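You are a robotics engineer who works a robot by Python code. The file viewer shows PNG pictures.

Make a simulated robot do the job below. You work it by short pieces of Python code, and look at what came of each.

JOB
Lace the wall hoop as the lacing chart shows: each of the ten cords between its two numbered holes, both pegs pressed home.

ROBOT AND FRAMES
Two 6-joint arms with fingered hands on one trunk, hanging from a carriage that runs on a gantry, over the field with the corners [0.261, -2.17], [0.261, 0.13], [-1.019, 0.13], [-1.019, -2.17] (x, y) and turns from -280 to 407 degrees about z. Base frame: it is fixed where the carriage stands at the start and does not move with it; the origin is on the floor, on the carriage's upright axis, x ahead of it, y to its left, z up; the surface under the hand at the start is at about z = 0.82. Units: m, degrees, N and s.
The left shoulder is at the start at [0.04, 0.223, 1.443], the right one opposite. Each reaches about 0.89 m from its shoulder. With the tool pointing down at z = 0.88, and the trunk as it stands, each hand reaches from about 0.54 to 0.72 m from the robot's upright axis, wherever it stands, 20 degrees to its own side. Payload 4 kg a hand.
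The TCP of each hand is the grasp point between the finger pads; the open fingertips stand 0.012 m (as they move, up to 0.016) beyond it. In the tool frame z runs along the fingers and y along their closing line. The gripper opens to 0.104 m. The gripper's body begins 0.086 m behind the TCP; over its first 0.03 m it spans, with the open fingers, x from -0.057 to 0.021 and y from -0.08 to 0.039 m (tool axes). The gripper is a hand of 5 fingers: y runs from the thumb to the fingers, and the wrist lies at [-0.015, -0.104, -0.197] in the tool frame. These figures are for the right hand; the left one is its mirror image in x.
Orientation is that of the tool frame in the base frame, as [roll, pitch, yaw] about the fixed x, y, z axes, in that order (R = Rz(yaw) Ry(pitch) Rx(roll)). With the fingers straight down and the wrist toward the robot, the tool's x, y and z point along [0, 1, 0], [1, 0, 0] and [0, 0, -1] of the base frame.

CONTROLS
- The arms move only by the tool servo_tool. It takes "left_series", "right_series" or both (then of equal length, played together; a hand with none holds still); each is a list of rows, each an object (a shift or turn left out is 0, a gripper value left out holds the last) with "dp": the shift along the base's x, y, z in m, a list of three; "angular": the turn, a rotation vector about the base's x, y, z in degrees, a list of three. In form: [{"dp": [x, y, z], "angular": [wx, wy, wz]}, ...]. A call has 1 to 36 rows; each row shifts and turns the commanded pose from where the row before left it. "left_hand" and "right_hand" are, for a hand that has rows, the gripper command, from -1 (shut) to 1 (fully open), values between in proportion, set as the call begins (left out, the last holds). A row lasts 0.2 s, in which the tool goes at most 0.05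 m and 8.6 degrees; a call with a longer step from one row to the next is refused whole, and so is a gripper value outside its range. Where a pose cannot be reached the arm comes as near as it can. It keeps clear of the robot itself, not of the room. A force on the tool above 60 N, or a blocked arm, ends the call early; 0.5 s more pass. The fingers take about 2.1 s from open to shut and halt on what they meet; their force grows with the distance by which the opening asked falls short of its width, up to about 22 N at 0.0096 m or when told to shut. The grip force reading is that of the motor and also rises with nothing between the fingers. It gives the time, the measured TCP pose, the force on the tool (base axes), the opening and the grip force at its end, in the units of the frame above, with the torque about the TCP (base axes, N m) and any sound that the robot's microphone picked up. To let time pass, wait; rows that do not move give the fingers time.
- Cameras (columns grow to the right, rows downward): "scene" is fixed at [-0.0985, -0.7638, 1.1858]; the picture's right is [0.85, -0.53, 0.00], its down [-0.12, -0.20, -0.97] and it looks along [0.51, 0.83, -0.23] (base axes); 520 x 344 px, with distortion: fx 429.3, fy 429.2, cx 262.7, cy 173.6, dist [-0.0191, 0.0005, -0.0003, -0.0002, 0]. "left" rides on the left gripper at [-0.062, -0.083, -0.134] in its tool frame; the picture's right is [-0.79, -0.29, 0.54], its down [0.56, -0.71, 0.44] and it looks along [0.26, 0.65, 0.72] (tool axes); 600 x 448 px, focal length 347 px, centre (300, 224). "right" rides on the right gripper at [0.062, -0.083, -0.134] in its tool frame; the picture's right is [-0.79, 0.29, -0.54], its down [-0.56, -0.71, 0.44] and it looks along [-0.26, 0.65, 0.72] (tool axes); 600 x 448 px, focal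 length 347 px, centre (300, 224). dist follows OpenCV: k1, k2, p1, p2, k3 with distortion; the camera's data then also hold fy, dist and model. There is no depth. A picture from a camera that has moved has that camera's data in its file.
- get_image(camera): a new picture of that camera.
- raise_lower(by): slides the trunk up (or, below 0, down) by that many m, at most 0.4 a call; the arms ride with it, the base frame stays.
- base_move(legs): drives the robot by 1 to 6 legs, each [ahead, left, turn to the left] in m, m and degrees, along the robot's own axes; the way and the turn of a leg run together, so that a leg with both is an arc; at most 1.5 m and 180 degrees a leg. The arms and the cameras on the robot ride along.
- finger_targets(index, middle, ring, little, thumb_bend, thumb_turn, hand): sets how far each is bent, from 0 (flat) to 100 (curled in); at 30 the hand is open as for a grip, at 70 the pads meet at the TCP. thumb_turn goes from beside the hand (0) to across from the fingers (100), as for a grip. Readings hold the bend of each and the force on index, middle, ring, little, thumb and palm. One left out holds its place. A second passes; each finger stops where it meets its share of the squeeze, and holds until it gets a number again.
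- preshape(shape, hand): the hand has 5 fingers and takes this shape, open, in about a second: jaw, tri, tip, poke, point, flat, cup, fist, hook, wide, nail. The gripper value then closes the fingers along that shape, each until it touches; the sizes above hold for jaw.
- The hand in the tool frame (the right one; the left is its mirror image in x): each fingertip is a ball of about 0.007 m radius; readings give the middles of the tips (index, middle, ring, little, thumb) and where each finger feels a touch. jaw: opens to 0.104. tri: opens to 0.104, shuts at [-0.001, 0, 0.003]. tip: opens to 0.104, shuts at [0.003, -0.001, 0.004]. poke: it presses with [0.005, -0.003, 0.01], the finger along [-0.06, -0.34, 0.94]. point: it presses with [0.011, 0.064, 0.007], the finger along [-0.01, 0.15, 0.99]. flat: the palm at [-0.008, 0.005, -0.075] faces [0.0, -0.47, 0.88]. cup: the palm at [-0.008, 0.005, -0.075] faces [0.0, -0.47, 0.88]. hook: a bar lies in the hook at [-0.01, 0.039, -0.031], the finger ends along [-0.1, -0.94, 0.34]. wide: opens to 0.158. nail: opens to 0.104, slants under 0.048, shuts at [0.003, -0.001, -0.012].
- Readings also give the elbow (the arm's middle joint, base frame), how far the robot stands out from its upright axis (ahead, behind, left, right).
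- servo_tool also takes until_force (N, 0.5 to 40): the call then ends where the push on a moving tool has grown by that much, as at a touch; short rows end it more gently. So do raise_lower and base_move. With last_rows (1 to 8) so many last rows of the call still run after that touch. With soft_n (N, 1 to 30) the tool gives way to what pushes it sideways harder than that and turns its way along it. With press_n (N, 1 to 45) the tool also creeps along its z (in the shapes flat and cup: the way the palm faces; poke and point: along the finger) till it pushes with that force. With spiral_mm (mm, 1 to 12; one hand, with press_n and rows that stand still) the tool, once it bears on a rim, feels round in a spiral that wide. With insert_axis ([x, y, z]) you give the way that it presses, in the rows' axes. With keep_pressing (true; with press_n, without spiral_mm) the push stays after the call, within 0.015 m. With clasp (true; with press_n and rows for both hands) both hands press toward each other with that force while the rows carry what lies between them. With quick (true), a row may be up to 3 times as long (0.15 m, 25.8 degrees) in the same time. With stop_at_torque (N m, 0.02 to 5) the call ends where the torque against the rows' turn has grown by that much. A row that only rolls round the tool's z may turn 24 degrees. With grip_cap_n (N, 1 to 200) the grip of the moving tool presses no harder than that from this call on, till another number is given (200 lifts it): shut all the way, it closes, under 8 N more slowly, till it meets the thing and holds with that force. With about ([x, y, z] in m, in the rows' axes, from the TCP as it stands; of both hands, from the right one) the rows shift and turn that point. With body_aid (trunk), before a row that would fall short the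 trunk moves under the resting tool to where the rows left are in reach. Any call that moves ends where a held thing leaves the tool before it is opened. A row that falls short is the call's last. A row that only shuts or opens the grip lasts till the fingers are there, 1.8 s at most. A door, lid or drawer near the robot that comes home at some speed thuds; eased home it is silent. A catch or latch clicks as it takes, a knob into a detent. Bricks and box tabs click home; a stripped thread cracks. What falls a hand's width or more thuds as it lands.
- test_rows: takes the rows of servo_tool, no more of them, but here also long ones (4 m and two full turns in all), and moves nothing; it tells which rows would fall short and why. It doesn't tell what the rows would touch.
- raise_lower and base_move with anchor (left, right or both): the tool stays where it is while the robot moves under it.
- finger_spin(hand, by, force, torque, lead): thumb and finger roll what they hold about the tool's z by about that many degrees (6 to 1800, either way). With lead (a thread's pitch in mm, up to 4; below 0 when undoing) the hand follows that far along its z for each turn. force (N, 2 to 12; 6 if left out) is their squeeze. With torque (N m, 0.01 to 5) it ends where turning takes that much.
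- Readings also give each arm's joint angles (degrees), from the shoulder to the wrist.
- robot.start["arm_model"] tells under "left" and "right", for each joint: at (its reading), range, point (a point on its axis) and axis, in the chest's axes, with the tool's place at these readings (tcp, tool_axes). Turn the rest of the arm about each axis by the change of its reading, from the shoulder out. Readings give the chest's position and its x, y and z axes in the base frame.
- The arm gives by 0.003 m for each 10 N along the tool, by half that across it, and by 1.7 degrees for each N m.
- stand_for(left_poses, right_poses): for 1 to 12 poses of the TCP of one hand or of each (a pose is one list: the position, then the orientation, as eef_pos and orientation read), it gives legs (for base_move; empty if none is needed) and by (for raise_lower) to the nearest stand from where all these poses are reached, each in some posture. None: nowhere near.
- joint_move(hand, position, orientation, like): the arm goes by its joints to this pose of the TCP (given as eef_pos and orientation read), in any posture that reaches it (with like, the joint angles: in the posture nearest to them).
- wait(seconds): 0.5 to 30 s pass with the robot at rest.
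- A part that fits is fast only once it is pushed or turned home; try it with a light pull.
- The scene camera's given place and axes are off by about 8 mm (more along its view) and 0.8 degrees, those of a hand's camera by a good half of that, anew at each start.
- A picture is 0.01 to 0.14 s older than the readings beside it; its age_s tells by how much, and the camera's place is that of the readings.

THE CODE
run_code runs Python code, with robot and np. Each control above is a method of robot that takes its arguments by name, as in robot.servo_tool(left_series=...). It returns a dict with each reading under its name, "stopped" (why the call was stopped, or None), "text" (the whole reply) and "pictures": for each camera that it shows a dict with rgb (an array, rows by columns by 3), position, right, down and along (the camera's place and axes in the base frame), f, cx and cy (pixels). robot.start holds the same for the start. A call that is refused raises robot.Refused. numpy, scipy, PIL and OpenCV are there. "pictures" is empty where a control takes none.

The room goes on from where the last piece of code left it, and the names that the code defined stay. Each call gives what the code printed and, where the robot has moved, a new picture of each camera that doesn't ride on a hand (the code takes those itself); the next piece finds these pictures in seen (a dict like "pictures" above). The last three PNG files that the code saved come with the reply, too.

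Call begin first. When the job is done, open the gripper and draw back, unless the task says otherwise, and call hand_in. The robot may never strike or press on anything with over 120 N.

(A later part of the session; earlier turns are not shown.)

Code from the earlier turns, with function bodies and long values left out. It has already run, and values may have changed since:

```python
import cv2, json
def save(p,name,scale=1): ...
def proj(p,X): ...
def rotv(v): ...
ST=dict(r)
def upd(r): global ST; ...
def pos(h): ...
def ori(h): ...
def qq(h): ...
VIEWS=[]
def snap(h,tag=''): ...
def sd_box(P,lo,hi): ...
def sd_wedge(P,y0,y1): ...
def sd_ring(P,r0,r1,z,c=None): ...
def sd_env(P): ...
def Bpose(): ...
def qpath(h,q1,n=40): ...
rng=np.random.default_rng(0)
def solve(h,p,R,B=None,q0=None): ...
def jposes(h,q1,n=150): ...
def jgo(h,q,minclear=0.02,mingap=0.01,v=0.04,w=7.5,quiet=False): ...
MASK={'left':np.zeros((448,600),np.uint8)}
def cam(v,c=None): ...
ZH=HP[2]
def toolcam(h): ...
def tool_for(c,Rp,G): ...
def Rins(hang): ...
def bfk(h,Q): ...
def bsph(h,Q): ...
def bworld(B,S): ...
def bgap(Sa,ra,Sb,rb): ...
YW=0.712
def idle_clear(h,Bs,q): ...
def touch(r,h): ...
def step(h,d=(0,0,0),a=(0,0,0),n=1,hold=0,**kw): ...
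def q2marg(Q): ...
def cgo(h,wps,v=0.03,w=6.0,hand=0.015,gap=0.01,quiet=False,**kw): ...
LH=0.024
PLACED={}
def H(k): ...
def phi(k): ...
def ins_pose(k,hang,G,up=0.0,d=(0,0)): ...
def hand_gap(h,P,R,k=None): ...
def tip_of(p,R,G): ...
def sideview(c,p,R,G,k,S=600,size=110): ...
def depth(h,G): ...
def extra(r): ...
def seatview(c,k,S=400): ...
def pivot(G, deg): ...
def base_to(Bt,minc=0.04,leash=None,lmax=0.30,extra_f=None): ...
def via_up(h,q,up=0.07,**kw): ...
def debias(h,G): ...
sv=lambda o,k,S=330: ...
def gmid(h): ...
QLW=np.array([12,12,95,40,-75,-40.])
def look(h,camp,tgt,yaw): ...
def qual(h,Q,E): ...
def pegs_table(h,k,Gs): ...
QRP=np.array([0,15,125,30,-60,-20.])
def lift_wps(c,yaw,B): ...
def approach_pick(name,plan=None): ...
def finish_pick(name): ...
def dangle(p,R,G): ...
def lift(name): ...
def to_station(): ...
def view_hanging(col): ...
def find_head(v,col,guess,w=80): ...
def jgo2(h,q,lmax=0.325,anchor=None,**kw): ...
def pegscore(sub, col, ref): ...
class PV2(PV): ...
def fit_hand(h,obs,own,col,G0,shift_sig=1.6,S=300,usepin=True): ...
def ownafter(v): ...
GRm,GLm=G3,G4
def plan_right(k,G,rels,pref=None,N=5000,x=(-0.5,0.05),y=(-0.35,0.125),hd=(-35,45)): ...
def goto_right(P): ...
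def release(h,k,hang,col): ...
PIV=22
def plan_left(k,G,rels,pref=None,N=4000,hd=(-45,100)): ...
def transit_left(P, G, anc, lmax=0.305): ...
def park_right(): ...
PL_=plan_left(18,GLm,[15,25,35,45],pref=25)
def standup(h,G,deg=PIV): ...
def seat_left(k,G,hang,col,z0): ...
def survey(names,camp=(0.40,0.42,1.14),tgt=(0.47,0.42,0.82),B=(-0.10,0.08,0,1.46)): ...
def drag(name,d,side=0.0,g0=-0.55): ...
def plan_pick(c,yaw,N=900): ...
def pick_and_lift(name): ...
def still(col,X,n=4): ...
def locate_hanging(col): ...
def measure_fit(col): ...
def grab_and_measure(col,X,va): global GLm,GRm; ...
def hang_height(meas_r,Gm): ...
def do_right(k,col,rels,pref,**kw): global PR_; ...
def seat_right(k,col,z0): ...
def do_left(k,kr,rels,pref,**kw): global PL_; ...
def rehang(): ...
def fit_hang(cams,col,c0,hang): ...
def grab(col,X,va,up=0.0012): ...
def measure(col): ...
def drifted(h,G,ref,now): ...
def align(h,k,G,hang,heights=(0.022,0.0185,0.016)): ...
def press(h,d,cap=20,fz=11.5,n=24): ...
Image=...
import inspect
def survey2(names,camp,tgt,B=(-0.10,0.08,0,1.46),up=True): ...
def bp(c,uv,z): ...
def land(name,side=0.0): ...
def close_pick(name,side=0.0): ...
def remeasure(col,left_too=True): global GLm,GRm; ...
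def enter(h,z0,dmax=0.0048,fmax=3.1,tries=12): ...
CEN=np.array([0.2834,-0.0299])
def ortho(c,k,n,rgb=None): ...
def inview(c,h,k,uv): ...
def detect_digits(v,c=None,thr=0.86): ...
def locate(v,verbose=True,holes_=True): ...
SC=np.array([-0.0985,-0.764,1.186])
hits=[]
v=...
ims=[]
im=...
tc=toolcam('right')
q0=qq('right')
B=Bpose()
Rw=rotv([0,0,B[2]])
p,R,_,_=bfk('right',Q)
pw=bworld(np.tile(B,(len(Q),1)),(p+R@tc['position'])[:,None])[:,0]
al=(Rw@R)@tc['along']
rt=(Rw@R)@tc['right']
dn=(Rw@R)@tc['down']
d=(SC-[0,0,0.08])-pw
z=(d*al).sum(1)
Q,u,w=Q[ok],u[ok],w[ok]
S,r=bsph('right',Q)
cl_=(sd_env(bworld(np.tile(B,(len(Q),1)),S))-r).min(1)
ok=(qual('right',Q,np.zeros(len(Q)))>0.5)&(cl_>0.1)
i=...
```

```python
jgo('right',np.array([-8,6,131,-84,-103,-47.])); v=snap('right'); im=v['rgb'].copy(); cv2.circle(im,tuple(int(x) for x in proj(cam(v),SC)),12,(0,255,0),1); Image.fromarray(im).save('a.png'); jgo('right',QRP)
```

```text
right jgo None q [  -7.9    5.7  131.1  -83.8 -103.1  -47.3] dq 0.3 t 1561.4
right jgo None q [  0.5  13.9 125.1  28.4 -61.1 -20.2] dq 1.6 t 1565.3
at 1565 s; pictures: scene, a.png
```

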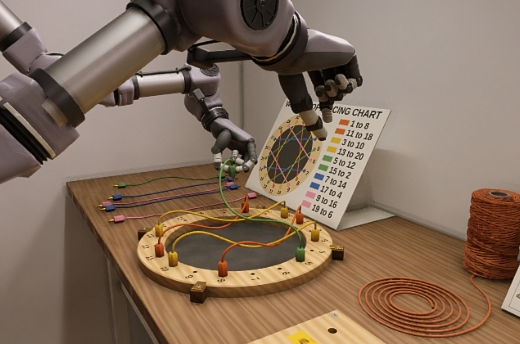

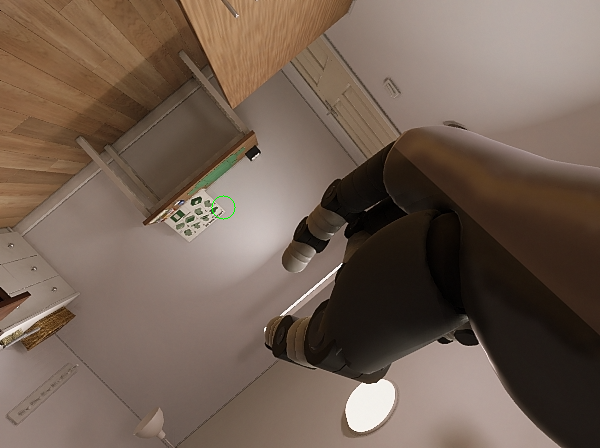

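```python
def do_left(k,kr,rels,pref,park=True,**kw):
    global PL_
    if park and np.abs(qq('right')-QRP).max()>4: park_right()
    for t in range(4):
        PL_=plan_left(k,GLm,rels,pref=pref,**kw)
        try: transit_left(PL_,GLm,H(kr)+[0,0,LH]); break
        except RuntimeError as e:
            if 'no transit' not in str(e) or t==3: raise
    own,cc,z0=align('left',k,GLm,PL_['hang']); save(own,'a.png',1.2); return z0
z0=do_left(12,5,[48,52,56],52,N=6000)
```

```text
left plan 12 B [-0.063 -0.478 23.142  1.447] rel 52.0 score 0.89 q [-16.   0.  83. -52. -54. 151.] [ -7.   0.  83. -37. -75. 127.] gaps [  2.   8. 225.]
transit margin -0.012 xtaztxza
left plan 12 B [-0.046 -0.459 21.54   1.448] rel 48.0 score 0.97 q [-22.   1.  87. -53. -51. 152.] [-13.   0.  88. -37. -73. 125.] gaps [  2.   8. 229.]
transit margin -0.017 zatxtzxa
left plan 12 B [-0.039 -0.522 25.955  1.455] rel 52.0 score 1.22 q [-14.   5.  80. -48. -50. 150.] [ -5.   5.  79. -33. -71. 125.] gaps [  2.   8. 225.]
transit margin -0.01 azxtxatzzxta
left plan 12 B [-0.067 -0.495 23.743  1.464] rel 52.0 score 0.9 q [-13.   2.  77. -52. -51. 154.] [ -4.   1.  77. -36. -72. 128.] gaps [  2.   8. 225.]
transit margin -0.015 xztazxattzxa
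Traceback (most recent call last):
  File "code148", line 10, in <module>
    z0=do_left(12,5,[48,52,56],52,N=6000)
  File "code148", line 6, in do_left
    try: transit_left(PL_,GLm,H(kr)+[0,0,LH]); break
         ~~~~~~~~~~~~^^^^^^^^^^^^^^^^^^^^^^^^
  File "code95", line 38, in transit_left
    if best[0]<0: raise RuntimeError('no transit')
                  ^^^^^^^^^^^^^^^^^^^^^^^^^^^^^^^^
RuntimeError: no transit
at 1565 s; pictures: none, as the robot has not moved
```

```python
def do_left(k,kr,rels,pref,park=True,inw=0.07,**kw):
    global PL_
    if park and np.abs(qq('right')-QRP).max()>4: park_right()
    u=H(kr)-H(k); u/=np.linalg.norm(u)
    for t in range(5):
        PL_=plan_left(k,GLm,rels,pref=pref,**kw); P,R=ins_pose(k,PL_['hang'],GLm,0.11)
        q,e=solve('left',P+inw*u,R,PL_['B'],PL_['qup'])
        if e>1e-3 or np.abs(q-PL_['qup']).max()>35: print('no inward pose',e); continue
        try: transit_left(dict(PL_,qup=q),GLm,H(kr)+[0,0,LH]); break
        except RuntimeError as e:
            if 'no transit' not in str(e): raise
    else: raise RuntimeError('no plan')
    cgo('left',[ins_pose(k,PL_['hang'],GLm,0.08)],v=0.015,quiet=True)
    own,cc,z0=align('left',k,GLm,PL_['hang']); save(own,'a.png',1.2); return z0
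z0=do_left(12,5,[48,52,56],52,N=6000)
```

```text
left plan 12 B [-0.043 -0.49  23.1    1.415] rel 52.0 score 1.11 q [-20.   3.  93. -47. -58. 146.] [-10.   3.  92. -33. -80. 123.] gaps [  2.   8. 225.]
transit margin -0.021 axtzzxtaxtzazaxt
left plan 12 B [-0.042 -0.527 26.91   1.455] rel 52.0 score 1.27 q [-12.   5.  78. -48. -50. 149.] [ -3.   4.  77. -33. -71. 124.] gaps [  2.   8. 225.]
transit margin -0.015 axtzxtzaxtazazxt
left plan 12 B [-0.01  -0.484 24.785  1.461] rel 52.0 score 0.96 q [-21.   3.  84. -52. -50. 155.] [-13.   3.  85. -35. -71. 127.] gaps [  2.   8. 225.]
transit margin -0.003 zxattxza
left plan 12 B [-0.038 -0.501 27.605  1.464] rel 56.0 score 0.95 q [-13.   1.  77. -53. -52. 154.] [ -4.   0.  77. -37. -72. 128.] gaps [  1.   9. 222.]
transit margin -0.015 axtzxaztzxat
left plan 12 B [-0.068 -0.556 27.962  1.421] rel 52.0 score 0.97 q [ -7.   5.  81. -42. -54. 141.] [  3.   5.  77. -31. -75. 119.] gaps [  2.   8. 225.]
transit margin -0.018 zxtatxzatxzatzxa
Traceback (most recent call last):
  File "code149", line 15, in <module>
    z0=do_left(12,5,[48,52,56],52,N=6000)
  File "code149", line 12, in do_left
    else: raise RuntimeError('no plan')
          ^^^^^^^^^^^^^^^^^^^^^^^^^^^^^
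RuntimeError: no plan
at 1565 s; pictures: none, as the robot has not moved
```

```python
def cur_hang(h,G):
    z=(ori(h)@G[1])[:,2]; return np.degrees(np.arctan2(z[1],z[0]))
def staged_plan(P,G,anc,n=6,zc=0.15,sgn=None):
    B0=Bpose(); B1=P['B']; h0=cur_hang('left',G); dh=(P['hang']-h0+180)%360-180
    if sgn is not None and np.sign(dh)!=sgn: dh+=360*sgn
    qr=qq('right'); Sr,rr=bsph('right',qr[None])
    def cost(Bs,Qs):
        p,R,_,_=bfk('left',Qs); bk=bworld(Bs,(p+R@(G[0]-0.012*G[1][:,0]))[:,None])[:,0]; S,r=bsph('left',Qs); d=sd_env(bworld(Bs,S))-r
        return np.array([(0.295-np.linalg.norm(bk-anc,axis=1)).min(),d[:,:11].min()-0.04,d[:,11:].min()-0.06,idle_clear('right',Bs,qr).min()-0.04,bgap(S,r,Sr,rr).min()-0.02,q2marg(Qs).min()/1000])
    best=None; u=np.linspace(0,1,6)[1:,None]
    for trial in range(25):
        ex=np.exp(rng.normal(0,0.35,2)); c0=np.r_[CEN+0.25*(anc[:2]-CEN)+rng.normal(0,0.025,2),ZH+zc]; seq=[]; B=B0.copy(); q=qq('left'); c=np.full(6,9.)
        for s in range(1,n+1):
            f=s/n; Bn=B0+(B1-B0)*np.array([f,f,f**ex[0],f]); Bm=0.5*(B+Bn); hg=h0+dh*((s-0.5)/n)**ex[1]
            qn,e=solve('left',*tool_for(c0,Rins(hg),G),Bm,q)
            if e>1e-3: c[:]=-1; break
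            c=np.minimum(c,cost(np.tile(B,(5,1)),q+(qn-q)*u)); Bx=np.r_[Bn[:2],B[2:]]
            c=np.minimum.reduce([c,cost(B+(Bx-B)*u,np.tile(qn,(5,1))),cost(Bx+(Bn-Bx)*u,np.tile(qn,(5,1)))]); seq.append((qn,Bn)); B,q=Bn,qn
        else:
            c=np.minimum(c,cost(np.tile(B,(5,1)),q+(P['qup']-q)*u)); seq.append((P['qup'],B))
        if best is None or c.min()>best[0].min(): best=(c,seq)
        if best[0].min()>0.008: break
    print('staged: turn',round(dh),'margins',best[0].round(3)); return best
def staged_run(seq):
    for qn,Bn in seq:
        jgo('left',qn,v=0.025,w=6,quiet=True); B=Bpose()
        if np.linalg.norm(Bn[:2]-B[:2])>0.005:
            d=rotv([0,0,-B[2]])[:2,:2]@(Bn[:2]-B[:2]); legs=[[float(d[0]),float(d[1]),0]]
            if abs(Bn[2]-B[2])>0.7: legs.append([0,0,float(Bn[2]-B[2])])
            r=robot.base_move(legs=legs); upd(r)
            if r['stopped']: raise RuntimeError('base stopped: '+str(r['stopped']))
        if abs(Bn[3]-Bpose()[3])>0.006: upd(robot.raise_lower(by=float(Bn[3]-Bpose()[3])))
PL_=plan_left(12,GLm,[48,52,56],pref=52,N=6000); u_=H(5)-H(12); u_/=np.linalg.norm(u_); P,R=ins_pose(12,PL_['hang'],GLm,0.11)
q,e=solve('left',P+0.07*u_,R,PL_['B'],PL_['qup']); print(q,e,cur_hang('left',GLm))
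c_,seq=staged_plan(dict(PL_,qup=q),GLm,H(5)+[0,0,LH],sgn=1)
for qn,Bn in seq: print(qn.round(),Bn.round(3))
```

```text
left plan 12 B [-0.018 -0.494 24.312  1.438] rel 52.0 score 1.21 q [-21.   4.  89. -48. -53. 150.] [-12.   4.  89. -33. -75. 125.] gaps [  2.   8. 225.]
[-19.4056  -9.3567 107.2544 -51.449  -64.8573 130.992 ] 1.1779694935292516e-07 48.99978877167667
staged: turn 165 margins [ 0.053  0.101  0.041  0.     0.253 -0.007]
[ 17. -10.  90.  35. -91.  -5.] [-0.213 -0.125  3.475  1.435]
[  5.  -8. 105.  32. -85.   6.] [-0.174 -0.198  7.936  1.435]
[ -7.  -7. 116.  24. -73.  21.] [-0.135 -0.272 12.192  1.436]
[-16. -10. 121.   6. -61.  41.] [-0.096 -0.346 16.318  1.437]
[-19. -16. 118. -21. -51.  71.] [-0.057 -0.42  20.351  1.437]
[-14. -17. 109. -49. -58. 110.] [-0.018 -0.494 24.312  1.438]
[-19.  -9. 107. -51. -65. 131.] [-0.018 -0.494 24.312  1.438]
at 1565 s; pictures: none, as the robot has not moved
```

```python
def sd_far(P):
    return np.min([sd_wedge(P,-0.075,0.352),sd_wedge(P,-1.0,-0.40),0.705-P[...,0],YW-P[...,1],
      sd_ring(P,-1,0.055,0.98,np.array([0.63,-0.365])),sd_box(P,[0.05,-2.3,0.7],[0.75,-0.33,0.90]),
      np.linalg.norm(P-np.array([-0.0985,-0.764,1.186]),axis=-1)-0.05],0)
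src=inspect.getsource(staged_plan).replace("Bn=B0+(B1-B0)*np.array([f,f,f**ex[0],f]);","Bn=B0+(B1-B0)*np.array([f,f,f**ex[0],f])+4*f*(1-f)*bul;").replace("ex=np.exp(","bul=rng.normal(0,1,4)*[0.05,0.05,10,0]; ex=np.exp(").replace("range(25)","range(120)")
exec(src)
c_,seq=staged_plan(dict(PL_,qup=q),GLm,H(5)+[0,0,LH],sgn=1)
for qn,Bn in seq: print(qn.round(),Bn.round(3))
if c_.min()>0:
    staged_run(seq); cgo('left',[ins_pose(12,PL_['hang'],GLm,0.08)],v=0.015,quiet=True)
    own,cc,z0=align('left',12,GLm,PL_['hang']); save(own,'a.png',1.2)
```

```text
staged: turn 165 margins [ 0.031  0.088  0.041  0.049  0.268 -0.002]
[ 34.  -6.  64.  41. -88. -14.] [-0.244 -0.12   8.193  1.435]
[ 32.  -6.  66.  40. -86. -11.] [-0.224 -0.192 13.742  1.435]
[ 23.  -4.  80.  37. -81.   1.] [-0.192 -0.265 17.865  1.436]
[ 12.  -4.  95.  26. -70.  22.] [-0.147 -0.339 20.914  1.437]
[  1.  -8. 103.  -1. -58.  54.] [-0.089 -0.416 23.038  1.437]
[ -2. -12.  99. -41. -58. 104.] [-0.018 -0.494 24.312  1.438]
[-19.  -9. 107. -51. -65. 131.] [-0.018 -0.494 24.312  1.438]
at 1565 s; pictures: none, as the robot has not moved
```

```python
src=src.replace("tool_for(c0,Rins(hg),G)","tool_for(c0+(cF-c0)*f**3*0.8,Rins(hg),G)").replace("best=None; u=","pF,RF=fkw('left',P['qup'],B1); cF=pF+RF@G[0]; best=None; u=").replace(">0.008: break",">0.0015: break")
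exec(src)
q,e=solve('left',P+0.045*u_,R,PL_['B'],PL_['qup']); print(q,e)
c_,seq=staged_plan(dict(PL_,qup=q),GLm,H(5)+[0,0,LH],sgn=1)
for qn,Bn in seq: print(qn.round(),Bn.round(3))
if c_.min()>0:
    staged_run(seq); cgo('left',[ins_pose(12,PL_['hang'],GLm,0.08)],v=0.015,quiet=True)
    own,cc,z0=align('left',12,GLm,PL_['hang']); save(own,'a.png',1.2)
```

```text
[-20.9237  -4.6418 108.7798 -47.2853 -65.8415 131.8959] 1.181288056982041e-08
staged: turn 165 margins [0.031 0.117 0.04  0.037 0.225 0.003]
[ 23. -12.  80.  34. -91. -10.] [-0.212 -0.152  4.944  1.435]
[ 15.  -7.  92.  38. -93.  -6.] [-0.172 -0.242 10.551  1.435]
[  5.   0. 105.  41. -85.   6.] [-0.133 -0.321 15.267  1.436]
[ -8.   6. 116.  34. -69.  26.] [-0.094 -0.389 19.12   1.437]
[-21.   3. 120.   7. -53.  58.] [-0.056 -0.447 22.129  1.437]
[-24.  -4. 114. -35. -53. 108.] [-0.018 -0.494 24.312  1.438]
[-21.  -5. 109. -47. -66. 132.] [-0.018 -0.494 24.312  1.438]
  drift px [-0.2  0.4] ncc 0.79 side mm 0.17 pivot deg 0.3
  tip over hole 12 [-0.3 -0.4  8.4] marks 6 reading [-0.2 -1.9  7.9]
  tip over hole 12 [0.4 0.4 4.7] marks 6 reading [ 0.9 -0.6  5. ]
  tip over hole 12 [-0.3 -0.4  1.5] marks 6 reading [ 0.4 -0.5  2.5]
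at 1594 s; pictures: scene, a.png
```

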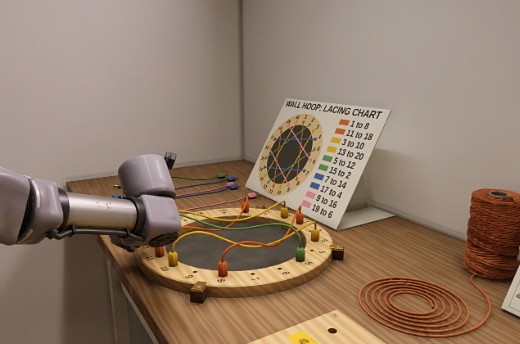

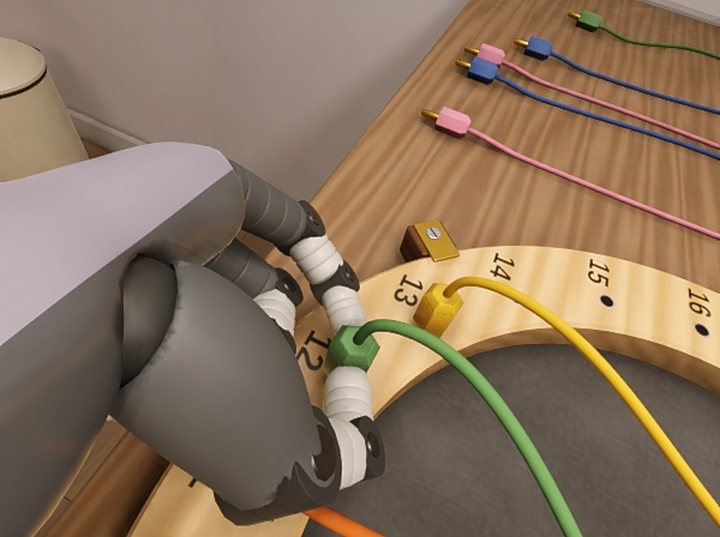

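```python
im=seat_left(12,GLm,PL_['hang'],'green',z0)
print(PLACED)
if im is not None: Image.fromarray(im).save('b.png')
```

```text
enter [0. 0.] 0.5:[-0.1, 0.1, 2.9] 1.7:[0.0, -0.3, 5.1] [18.2, 0.0, 0.0, 0.0, 18.1, 0.0]
  enter [1.5 1. ] 1.7:[-0.2, 0.8, 0.2] 2.9:[0.7, 0.8, 1.0] 4.1:[0.5, 1.3, 1.8] [16.5, 0.1, 0.1, 0.1, 16.1, 0.1]
  standup [[-0.0, 0.9, 1.6], [-0.1, 1.1, 2.0], [0.2, 1.0, 1.0], [0.2, 1.0, -0.0]] [5.3, 0.0, 0.0, 0.0, 4.6, 0.0] 0.0081
  press 6.8:3.2/0.2 8.8:4.7/1.2 8.4:5.4/1.0 8.6:9.2/0.6 8.6:8.7/1.3 8.9:10.0/0.8 10.6:11.7/1.9 10.8:10.2/1.0 10.3:12.3/1.2 10.3:12.7/0.7 10.3:11.7/0.5 10.4:12.1/1.1 10.4:12.2/0.6 10.4:12.1/0.7 10.5:11.6/1.0 10.5:11.7/0.5 10.6:11.8/1.2 10.6:10.1/0.4 10.0:12.7/1.2 10.2:11.5/1.0 10.3:11.8/0.8 12.7:12.4/0.4 12.7:12.1/1.0 12.9:12.2/0.9 [24.2, 0.1, 0.1, 0.1, 24.2, 0.0] side shift [-2.7 -1.9]
NO SNAP
{8: 'orange', 1: 'orange', 11: 'orange', 18: 'orange', 10: 'yellow', 3: 'yellow', 13: 'yellow', 20: 'yellow', 5: 'green'}
at 1624 s; pictures: scene
```

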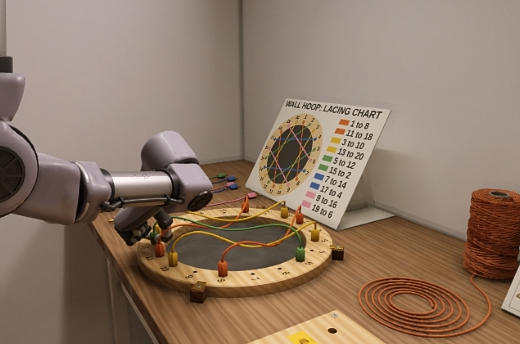

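```python
v=snap('left'); p,R,cc,n=locate(v); Gp=pivot(GLm,PIV)
print('tip depth',((tip_of(p,R,Gp)-H(12))*1000).round(1),'axis',(R@Gp[1])[:,0].round(3), touch(ST,'left'), ST['left_fingertips'][0],ST['left_fingertips'][4],ST['left_moment'],ST['left_contact_force'])
print('gaps',hand_gap('left',p,R,12))
Image.fromarray(np.hstack([v['rgb'],seatview(cc,12,448)])).save('a.png')
```

```text
locate left [14, 15] [14, 15] med px 0.12 vs reading mm [-0.7  0.4  0.8]
tip depth [ -1.    2.1 -10.8] axis [ 0.004  0.006 -1.   ] ['left_touch: [[-0.0031, 0.005, -0.0065], -, -, -, [-0.0022, -0.0096, -0.0088]]'] [-0.0068, 0.0105, -0.0113] [-0.0005, -0.0153, -0.0133] [0.05, -0.02, 0.0] [-0.5, -0.7, 12.3]
gaps (np.float64(0.01091864232579236), np.float64(0.012901360204363265), np.float64(0.2528269559235466))
at 1624 s; pictures: a.png
```

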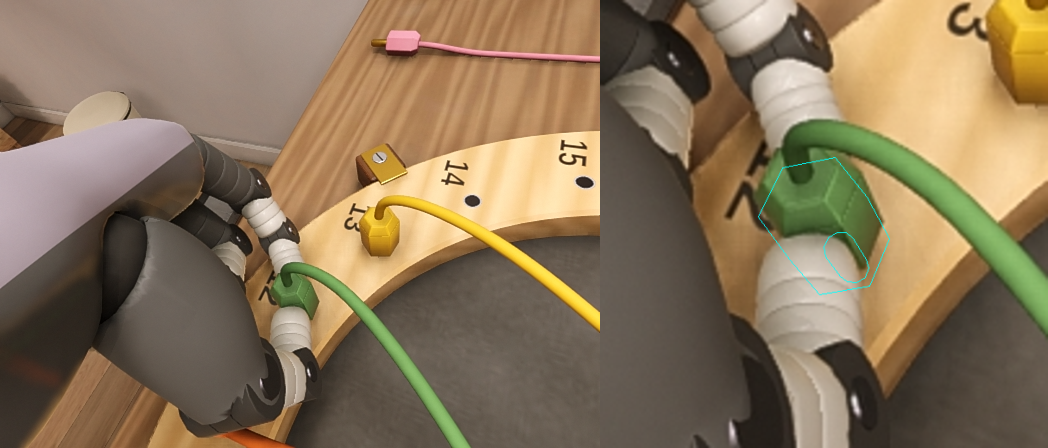

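```python
def press(h,d,cap=20,fz=13.5,n=26):
    r=step(h,hold=4,**{h+'_hand':-1},grip_cap_n=cap); F=np.array(r[h+'_mean force']); log=[]; z0=pos(h)[2]; snapd=False; after=0; tot=np.zeros(2); stall=0
    for i in range(n):
        lat=np.clip(F[:2]*0.00035,-0.001,0.001)*(np.linalg.norm(F[:2])>0.6); dz=0.0014 if (F[2]<6 and not snapd) else 0.0008 if F[2]<11 else 0.0005 if F[2]<fz else 0
        if np.linalg.norm(tot+lat)>0.004: lat*=0
        tot+=lat; r=step(h,[lat[0],lat[1],-dz],hold=2); F=np.array(r[h+'_mean force']); dd=d+z0-pos(h)[2]
        log.append(f"{dd*1000:.1f}:{F[2]:.1f}/{np.linalg.norm(F[:2]):.1f}"+(' '+r['heard'].upper() if r.get('heard') else ''))
        after+=snapd; stall=stall+1 if dz==0 else 0
        if r.get('heard') and 'snap' in r['heard']: snapd=True
        if snapd and (F[2]>9.5 or after>=4): break
        if (dd>0.0195 and not snapd) or dd>0.021 or F[2]>18 or (dd<0.0065 and F[2]>7) or stall>4: break
    print('  press',' '.join(log),r[h+'_finger forces'],'side shift',(tot*1000).round(1))
    return snapd
ok=press('left',0.0115,cap=24,fz=15)
if ok: Image.fromarray(release('left',12,PL_['hang'],'green')).save('b.png')
print(PLACED)
```

```text
press 11.0:11.4/1.1 11.2:12.4/0.7 11.3:12.2/0.3 13.0:9.8/1.5 14.4:8.2/0.6 SNAP 14.5:10.3/0.4 [22.9, 0.0, 0.0, 0.0, 23.8, 0.0] side shift [0.1 0.6]
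  released None None [0.4, 0.4, -0.7] {}
{8: 'orange', 1: 'orange', 11: 'orange', 18: 'orange', 10: 'yellow', 3: 'yellow', 13: 'yellow', 20: 'yellow', 5: 'green', 12: 'green'}
at 1636 s; pictures: scene, b.png
```

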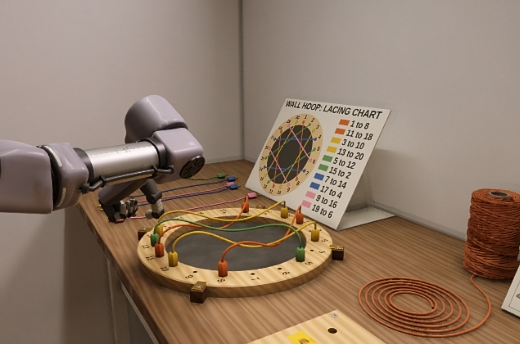

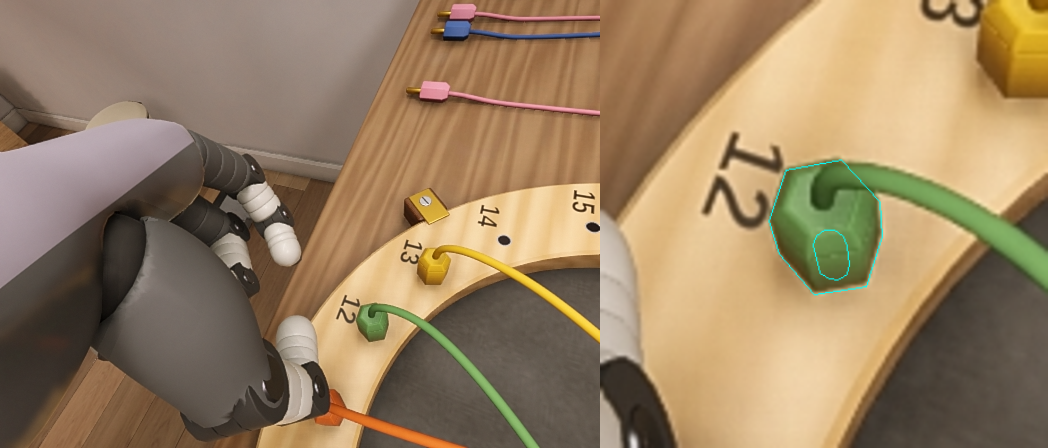

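```python
def left_away():
    step('left',[0,0,0.07],n=3)
    if Bpose()[3]<1.495: upd(robot.raise_lower(by=float(1.50-Bpose()[3])))
    ps=jposes('left',QLW,30); print('lowest tcp on the way',min(p[2] for p,R in ps).round(3))
left_away(); base_to((-0.2,-0.2,0,1.50))
jgo('left',QLW,quiet=True)
im=survey2(['green2F','blue2F','blue1F','pink2F','pink1F'],(0.35,0.55,1.13),(0.40,0.55,0.82),up=False)
Image.fromarray(im).save('a.png')
```

```text
lowest tcp on the way 0.992
base [-0.202 -0.199  0.327  1.499] clear 0.098
base [-0.101  0.077  0.361  1.462] clear 0.124
left jgo None q [ 11.7  38.   76.1  54.4 -79.7  23.2] dq 0.3 t 1655.4
green2F [0.5061 0.4939] -0.8 8.6 [ 0.8 -1.5]
blue2F [0.5168 0.4411] -0.7 8.0 [ 0.3 -0.4]
blue1F [0.4789 0.353 ] 2.5 7.8 [-0.4  0.4]
pink2F [0.4795 0.3762] 1.7 9.4 [-0.2  0. ]
pink1F hidden
at 1656 s; pictures: scene, a.png
```

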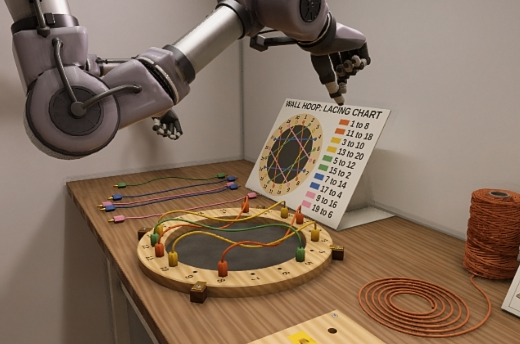

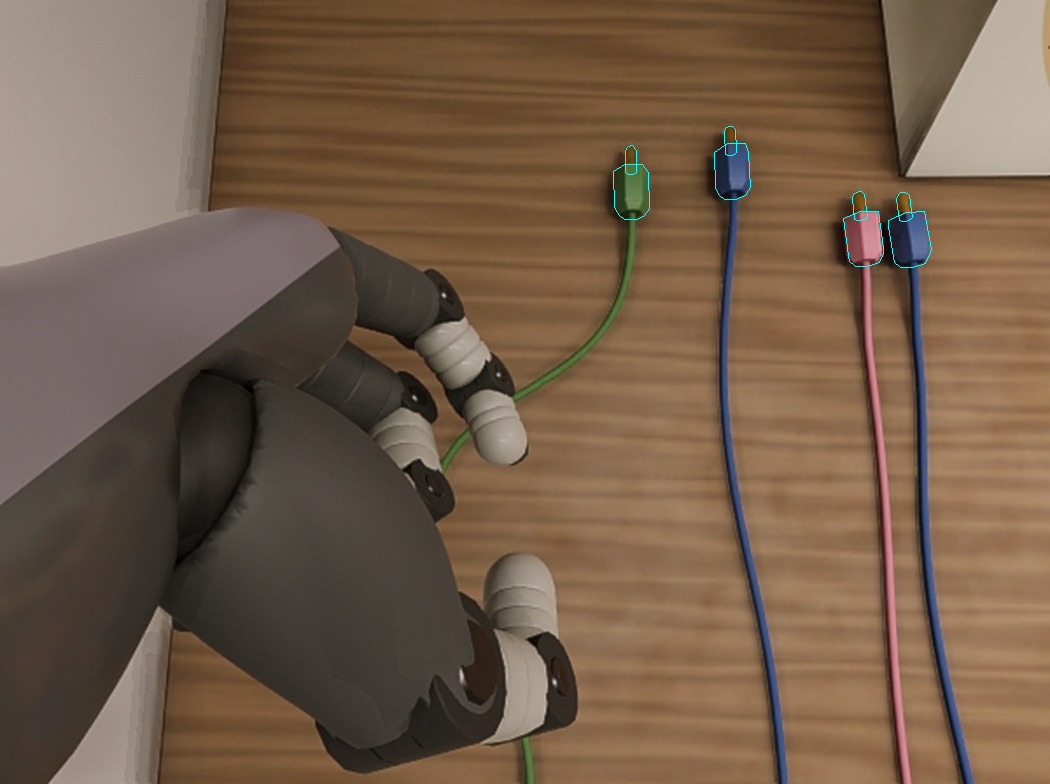

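```python
jgo('left',QLW,quiet=True)
pick_and_lift('green2F')
X,va=locate_hanging('green')
```

```text
pick stand [0.022 0.083 6.308 1.41 ] 0.97 0.76 hand [0.0605, 0.0418, 0.0118]
base [0.022 0.082 6.275 1.41 ] clear 0.062
green2F [0.5069 0.4947] -0.7 7.1 moved mm [0.8 0.8]
down [[0.5065, 0.4733, 0.8263], [0.5079, 0.5155, 0.8281]] [2.1, 0.1, 0.1, 0.1, 0.1, 0.0] ['left_touch: [[-0.0111, 0.0152, -0.0039], -, -, -, -]']
t 1678.2 w 0.011 gf 3.0 ff [2.9, 0.0, 0.1, 0.0, 2.9, 0.0] F [0.2, 0.3, 0.4] [-0.0071  0.011  -0.0125] [ 0.0002 -0.0154 -0.0124] ['left_touch: [[-0.0049, 0.0062, -0.0119], -, -, -, [-0.0028, -0.01, -0.0121]]'] None
t 1693.4 w 0.0102 gf 9.5 ff [7.9, 0.0, 0.0, 0.0, 8.0, 0.0] F [0.3, 0.0, 0.3] [-0.0071  0.0097 -0.0119] [ 0.0002 -0.0139 -0.0137] ['left_touch: [[-0.0047, 0.006, -0.0103], -, -, -, [-0.0022, -0.0094, -0.0111]]'] None
base [-0.17  -0.032  0.138  1.529] clear 0.046
hanging clear 0.102 0.947
left jgo None q [  63.2  -14.9   69.3   25.4 -105.4    2.1] dq 0.3 t 1707.2
base [-0.33  -0.03   0.126  1.53 ] clear 0.146
t 1709.0 w 0.0106 gf 9.1 ff [8.7, 0.1, 0.1, 0.1, 8.6, 0.0] F [0.3, -1.0, 1.1] [-0.0071  0.0097 -0.0119] [ 0.0002 -0.0139 -0.0137] ['left_touch: [[-0.0041, 0.0063, -0.0099], -, -, -, [-0.0012, -0.0106, -0.0106]]'] None
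swing px [0. 0. 0. 0.] at [ 0.2929 -0.0334  1.093 ] [0.4, 0.4]
at 1728 s; pictures: scene, a.png
```

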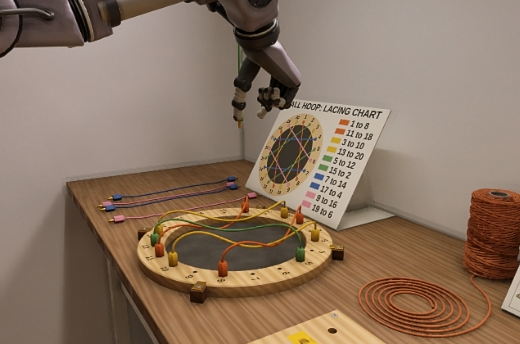

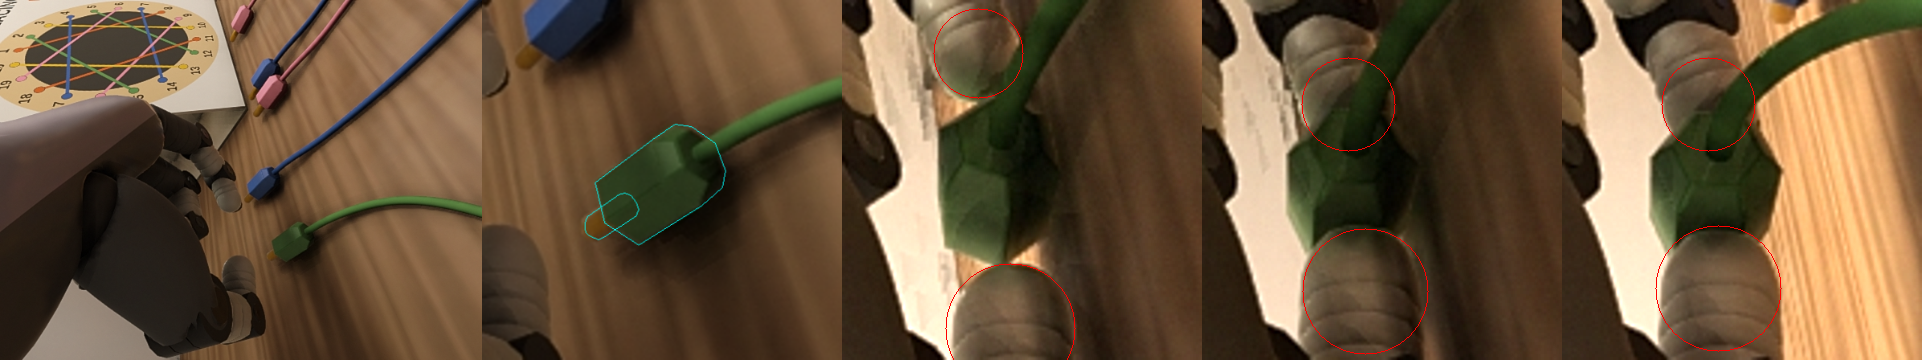

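```python
grab_and_measure('green',X,va)
for r in (-60,-52,-45,-37,-30,-20): print(r,(np.array(hand_gap('right',*ins_pose(2,phi(2)+r,GRm,0),2))*1000).round())
try: plan_right(2,GRm,[-60,-52,-45,-37,-30],N=8000)
except Exception as e: print(e)
try: plan_left(15,GLm,[0,15,30,45],N=6000)
except Exception as e: print(e)
```

```text
height 1.0895 seen 1.093
hang fit [3.3 0.2 0. ] 10.5 flat off 28
centre by [ 0.7 -1.7  0.5] flat off 25
t 1738.5 w 0.0107 gf 13.5 ff [12.7, 0.1, 0.0, 0.0, 12.7, 0.0] F [0.02, 0.14, 0.13] [0.0057 0.0105 0.0031] [-0.0012 -0.0134  0.0021] ['right_touch: [[0.0054, 0.0053, 0.0045], -, -, -, [0.0002, -0.0086, 0.0026]]'] None
left in hand: d [-0.2  1.8  0.1] tip [-0.2  1.4  1.8] tilt [-3.9 -0.7] roll 37 shifts [ 1.2  2.9 -4.3  0.4] score [7.7, 10.8, 4.4]
right in hand: d [-2.9 -1.8  2.5] tip [-2.9 -2.3  2.6] tilt [-0.3 -1. ] roll 25 shifts [ 1.8  0.2 -2.3 -1. ] score [6.6, 8.4, 3.6]
-60 [11.  6. 52.]
-52 [11. 11. 51.]
-45 [11.  9. 51.]
-37 [11.  8. 52.]
-30 [11.  7. 48.]
-20 [11.  6. 42.]
right plan 2 B [-0.231 -0.025 10.487  1.428] rel -52.0 scores 0.95 0.91 qR [ 36.  -1.  39.  26. -43.  -1.] qL [ 33.  -7.  63.  39. -83. -18.] gaps [11. 11. 51.] n 1866
left plan 15 B [-0.373 -0.059 -9.02   1.442] rel 15.0 score 0.94 q [  9.   2.  67.  -2. -27.  67.] [ 15.  -3.  60. -26. -42.  72.] gaps [  1.  39. 230.]
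at 1775 s; pictures: scene, b.png
```

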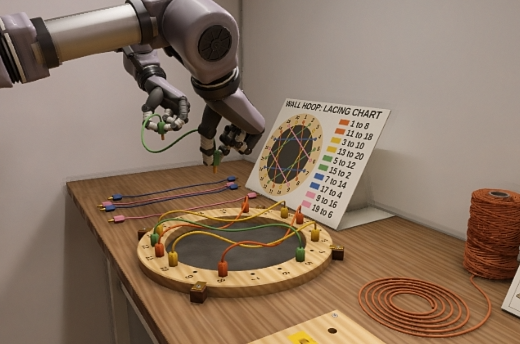

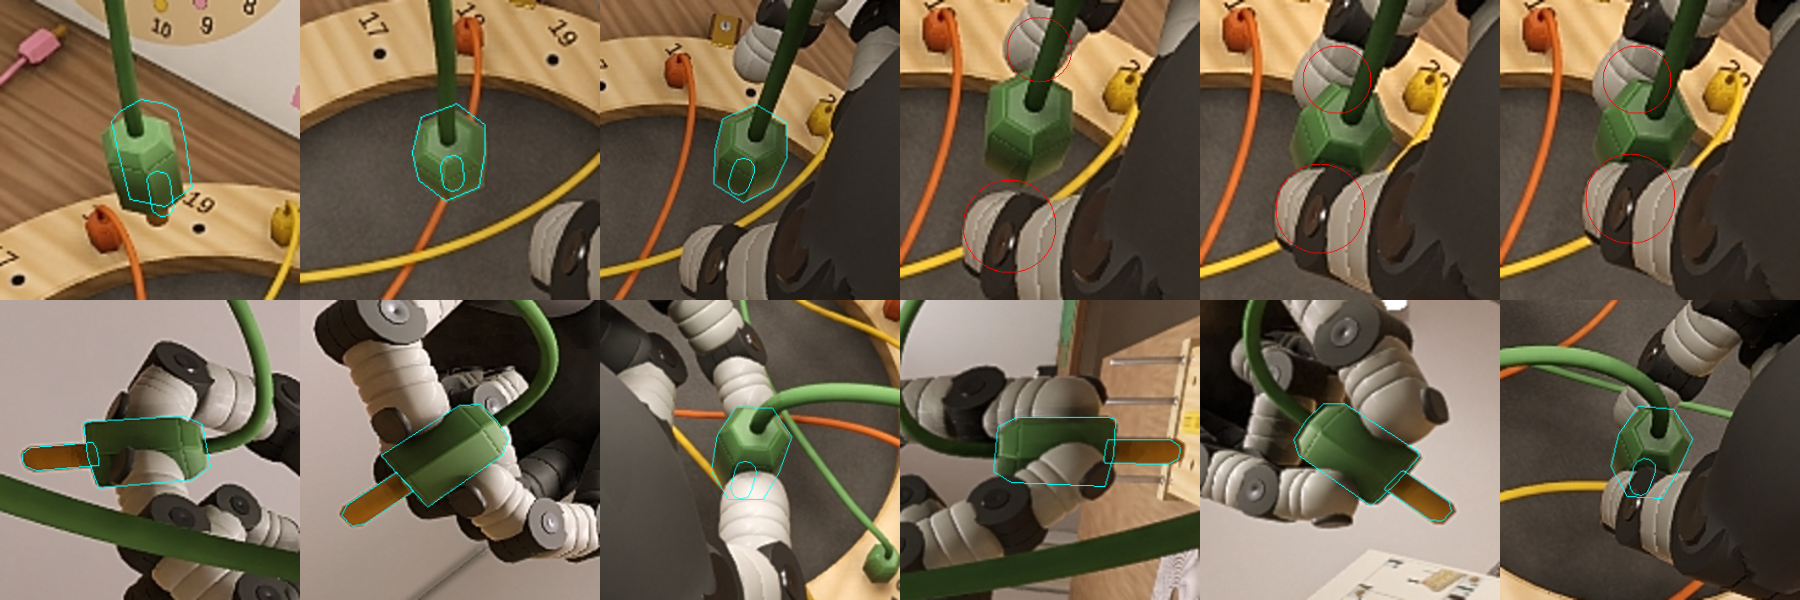

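```python
t=np.array(ST['right_fingertips'])[[0,4]]; print('tips above hoop when home',(LH/2-(t-GRm[0])@GRm[1][:,0]).round(4))
z0=do_right(2,'green',[-52,-45,-37],-42,N=8000)
print(ST['right_finger forces'],ST['right_contact_force'])
```

```text
tips above hoop when home [0.0095 0.0086]
right plan 2 B [-0.217 -0.015  8.692  1.422] rel -45.0 scores 0.94 1.0 qR [ 37.  -1.  40.  30. -48. -11.] qL [ 47.  -5.  46.  39. -74. -12.] gaps [11.  9. 51.] n 2039
other order: leash 0.311
base [-0.216 -0.016  8.627  1.423] clear 0.107
  drift px [ 0.5 -1.1] ncc 0.68 side mm 0.58 pivot deg 0.3
  tip over hole 2 [0.2 1.1 6.7] marks 1 reading [0.9 0.8 6.1]
  tip over hole 2 [0.7 0.1 5.8] marks 1 reading [0.1 0.6 5.6]
  tip over hole 2 [ 0.9 -0.   2.5] marks 1 reading [1.6 0.  2.3]
[13.0, 0.0, 0.0, 0.0, 13.0, 0.0] [0.7, 0.3, -0.3]
at 1789 s; pictures: scene, a.png
```

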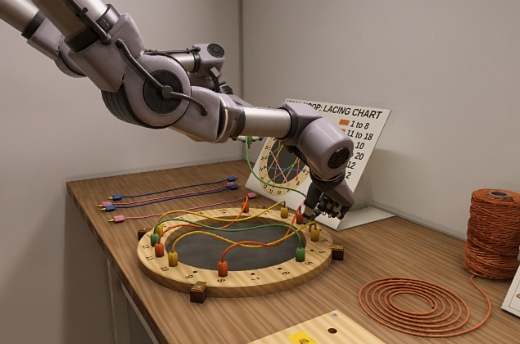

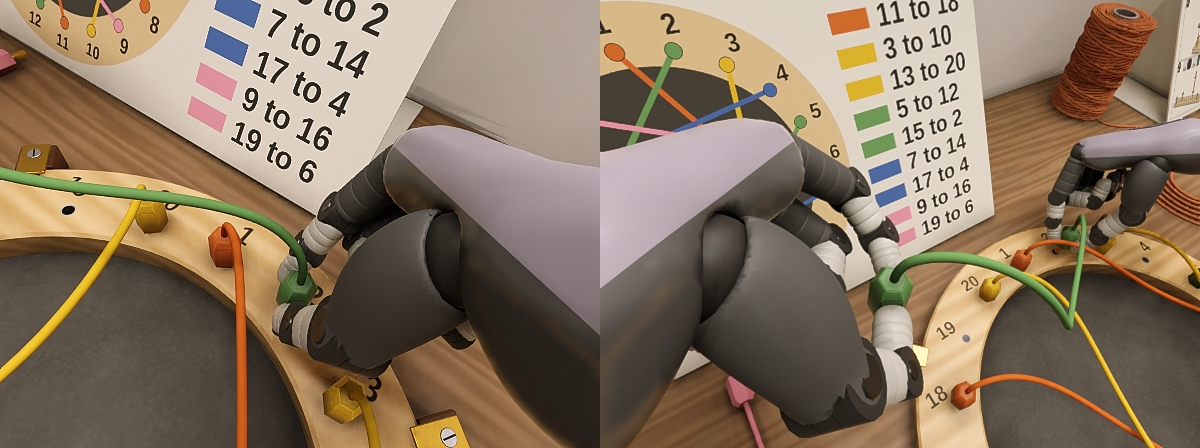

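```python
ok=seat_right(2,'green',z0); print(ok,PLACED)
```

```text
enter [0. 0.] 3.1:[1.6, 0.8, 1.1] 4.3:[1.5, 0.9, 2.1] 4.8:[1.5, 0.6, 2.0] [15.0, 0.0, 0.1, 0.0, 13.5, 0.0]
  press 6.8:1.7/1.7 6.7:2.3/0.9 9.4:3.7/0.5 9.6:6.2/1.3 10.1:6.8/1.2 8.7:7.0/1.2 8.7:6.9/0.6 9.2:7.6/0.8 11.9:6.0/0.9 13.9:7.2/1.9 SNAP 14.0:7.1/0.7 14.1:8.3/0.3 14.1:8.5/0.7 14.3:11.8/1.9 [21.0, 0.0, 0.0, 0.1, 25.5, 0.0] side shift [-1.2  1.7]
  released None None [0.6, -0.4, 0.6] {}
True {8: 'orange', 1: 'orange', 11: 'orange', 18: 'orange', 10: 'yellow', 3: 'yellow', 13: 'yellow', 20: 'yellow', 5: 'green', 12: 'green', 2: 'green'}
at 1814 s; pictures: scene, b.png
```

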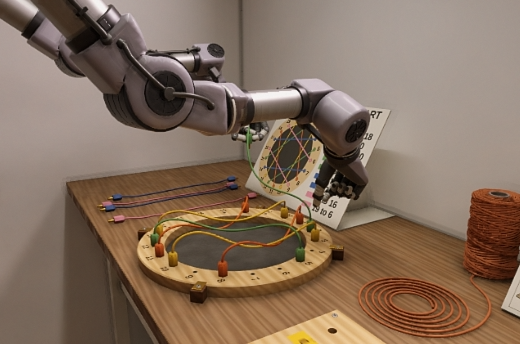

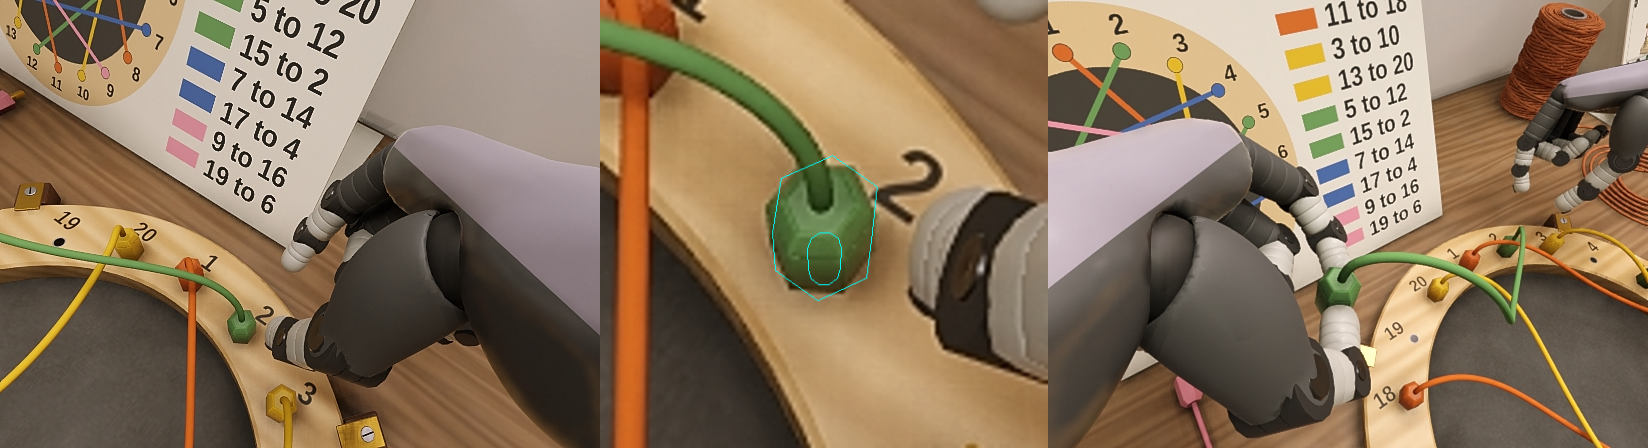

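```python
def do_left(k,kr,rels,pref,inw=0.045,sgn=None,**kw):
    global PL_
    if np.abs(qq('right')-QRP).max()>4: park_right()
    u=H(kr)-H(k); u/=np.linalg.norm(u); anc=H(kr)+[0,0,LH]
    for t in range(4):
        PL_=plan_left(k,GLm,rels,pref=pref,**kw); P,R=ins_pose(k,PL_['hang'],GLm,0.11)
        q,e=solve('left',P+inw*u,R,PL_['B'],PL_['qup'])
        if e>1e-3 or np.abs(q-PL_['qup']).max()>40: print('no inward pose',e); continue
        try: transit_left(dict(PL_,qup=q),GLm,anc,lmax=0.30); break
        except RuntimeError as e:
            if 'no transit' not in str(e): raise
        c_,seq=staged_plan(dict(PL_,qup=q),GLm,anc,n=5,sgn=sgn)
        if c_.min()>0: staged_run(seq); break
    else: raise RuntimeError('no plan')
    cgo('left',[ins_pose(k,PL_['hang'],GLm,0.08)],v=0.015,quiet=True)
    own,cc,z0=align('left',k,GLm,PL_['hang']); save(own,'a.png',1.2); return z0
z0=do_left(15,2,[25,35,45,55],42,N=6000)
```

```text
left plan 15 B [ -0.195  -0.158 -10.372   1.454] rel 45.0 score 0.98 q [-22.   4.  85. -48. -31. 134.] [-15.   0.  87. -37. -56. 106.] gaps [  0.  34. 242.]
transit margin 0.004 ztxa
  drift px [-0.2  0.6] ncc 0.79 side mm 0.25 pivot deg 0.2
  tip over hole 15 [-2.6  1.4  7.8] marks 3 reading [-2.1  0.9  9.1]
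  tip over hole 15 [ 0.3 -0.   4.6] marks 4 reading [ 0.5 -0.3  4.6]
  tip over hole 15 [ 0.1 -0.4  2.1] marks 4 reading [ 0.9 -0.9  2.6]
at 1832 s; pictures: scene, a.png
```

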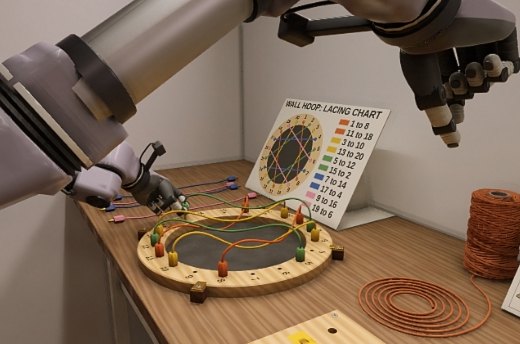

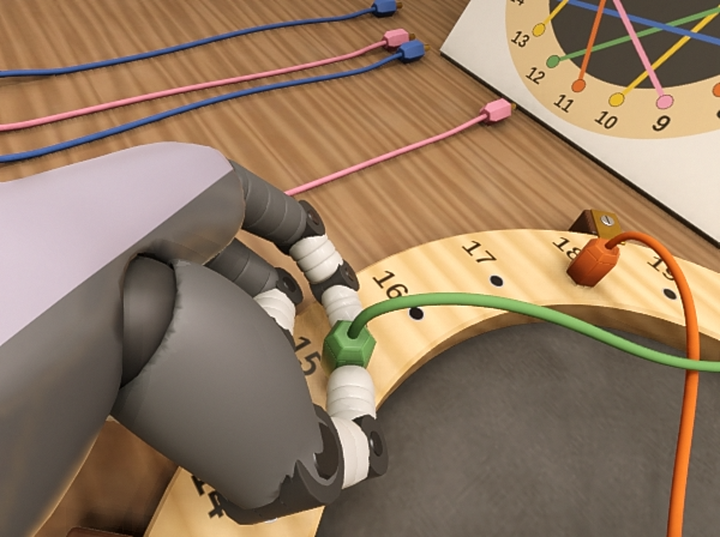

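```python
im=seat_left(15,GLm,PL_['hang'],'green',z0)
print(PLACED)
if im is not None: Image.fromarray(im).save('b.png')
```

```text
enter [0. 0.] 2.3:[-0.3, 0.1, -0.2] 3.5:[0.6, 0.7, 1.3] 4.2:[1.1, 1.0, 1.3] [9.4, 0.0, 0.0, 0.1, 8.2, 0.0]
  standup [[-0.2, -0.1, 1.3], [0.0, 0.3, 1.0], [0.8, 0.2, 0.3], [0.5, 0.8, 0.9]] [4.2, 0.0, 0.1, 0.0, 2.8, 0.1] 0.0104
  press 6.4:2.5/0.4 7.0:2.6/0.3 8.5:2.4/0.6 8.9:5.3/1.1 10.5:6.7/1.0 10.7:7.0/0.5 10.7:6.8/0.5 10.4:7.8/0.8 10.8:8.9/0.4 13.0:6.7/0.8 13.5:6.2/0.1 SNAP 15.8:7.8/2.2 15.8:6.7/0.5 15.9:9.2/1.2 16.1:11.1/0.6 [23.6, 0.1, 0.0, 0.1, 23.6, 0.0] side shift [-1.2 -0.9]
  released None None [0.0, 0.0, -0.5] {}
{8: 'orange', 1: 'orange', 11: 'orange', 18: 'orange', 10: 'yellow', 3: 'yellow', 13: 'yellow', 20: 'yellow', 5: 'green', 12: 'green', 2: 'green', 15: 'green'}
at 1860 s; pictures: scene, b.png
```

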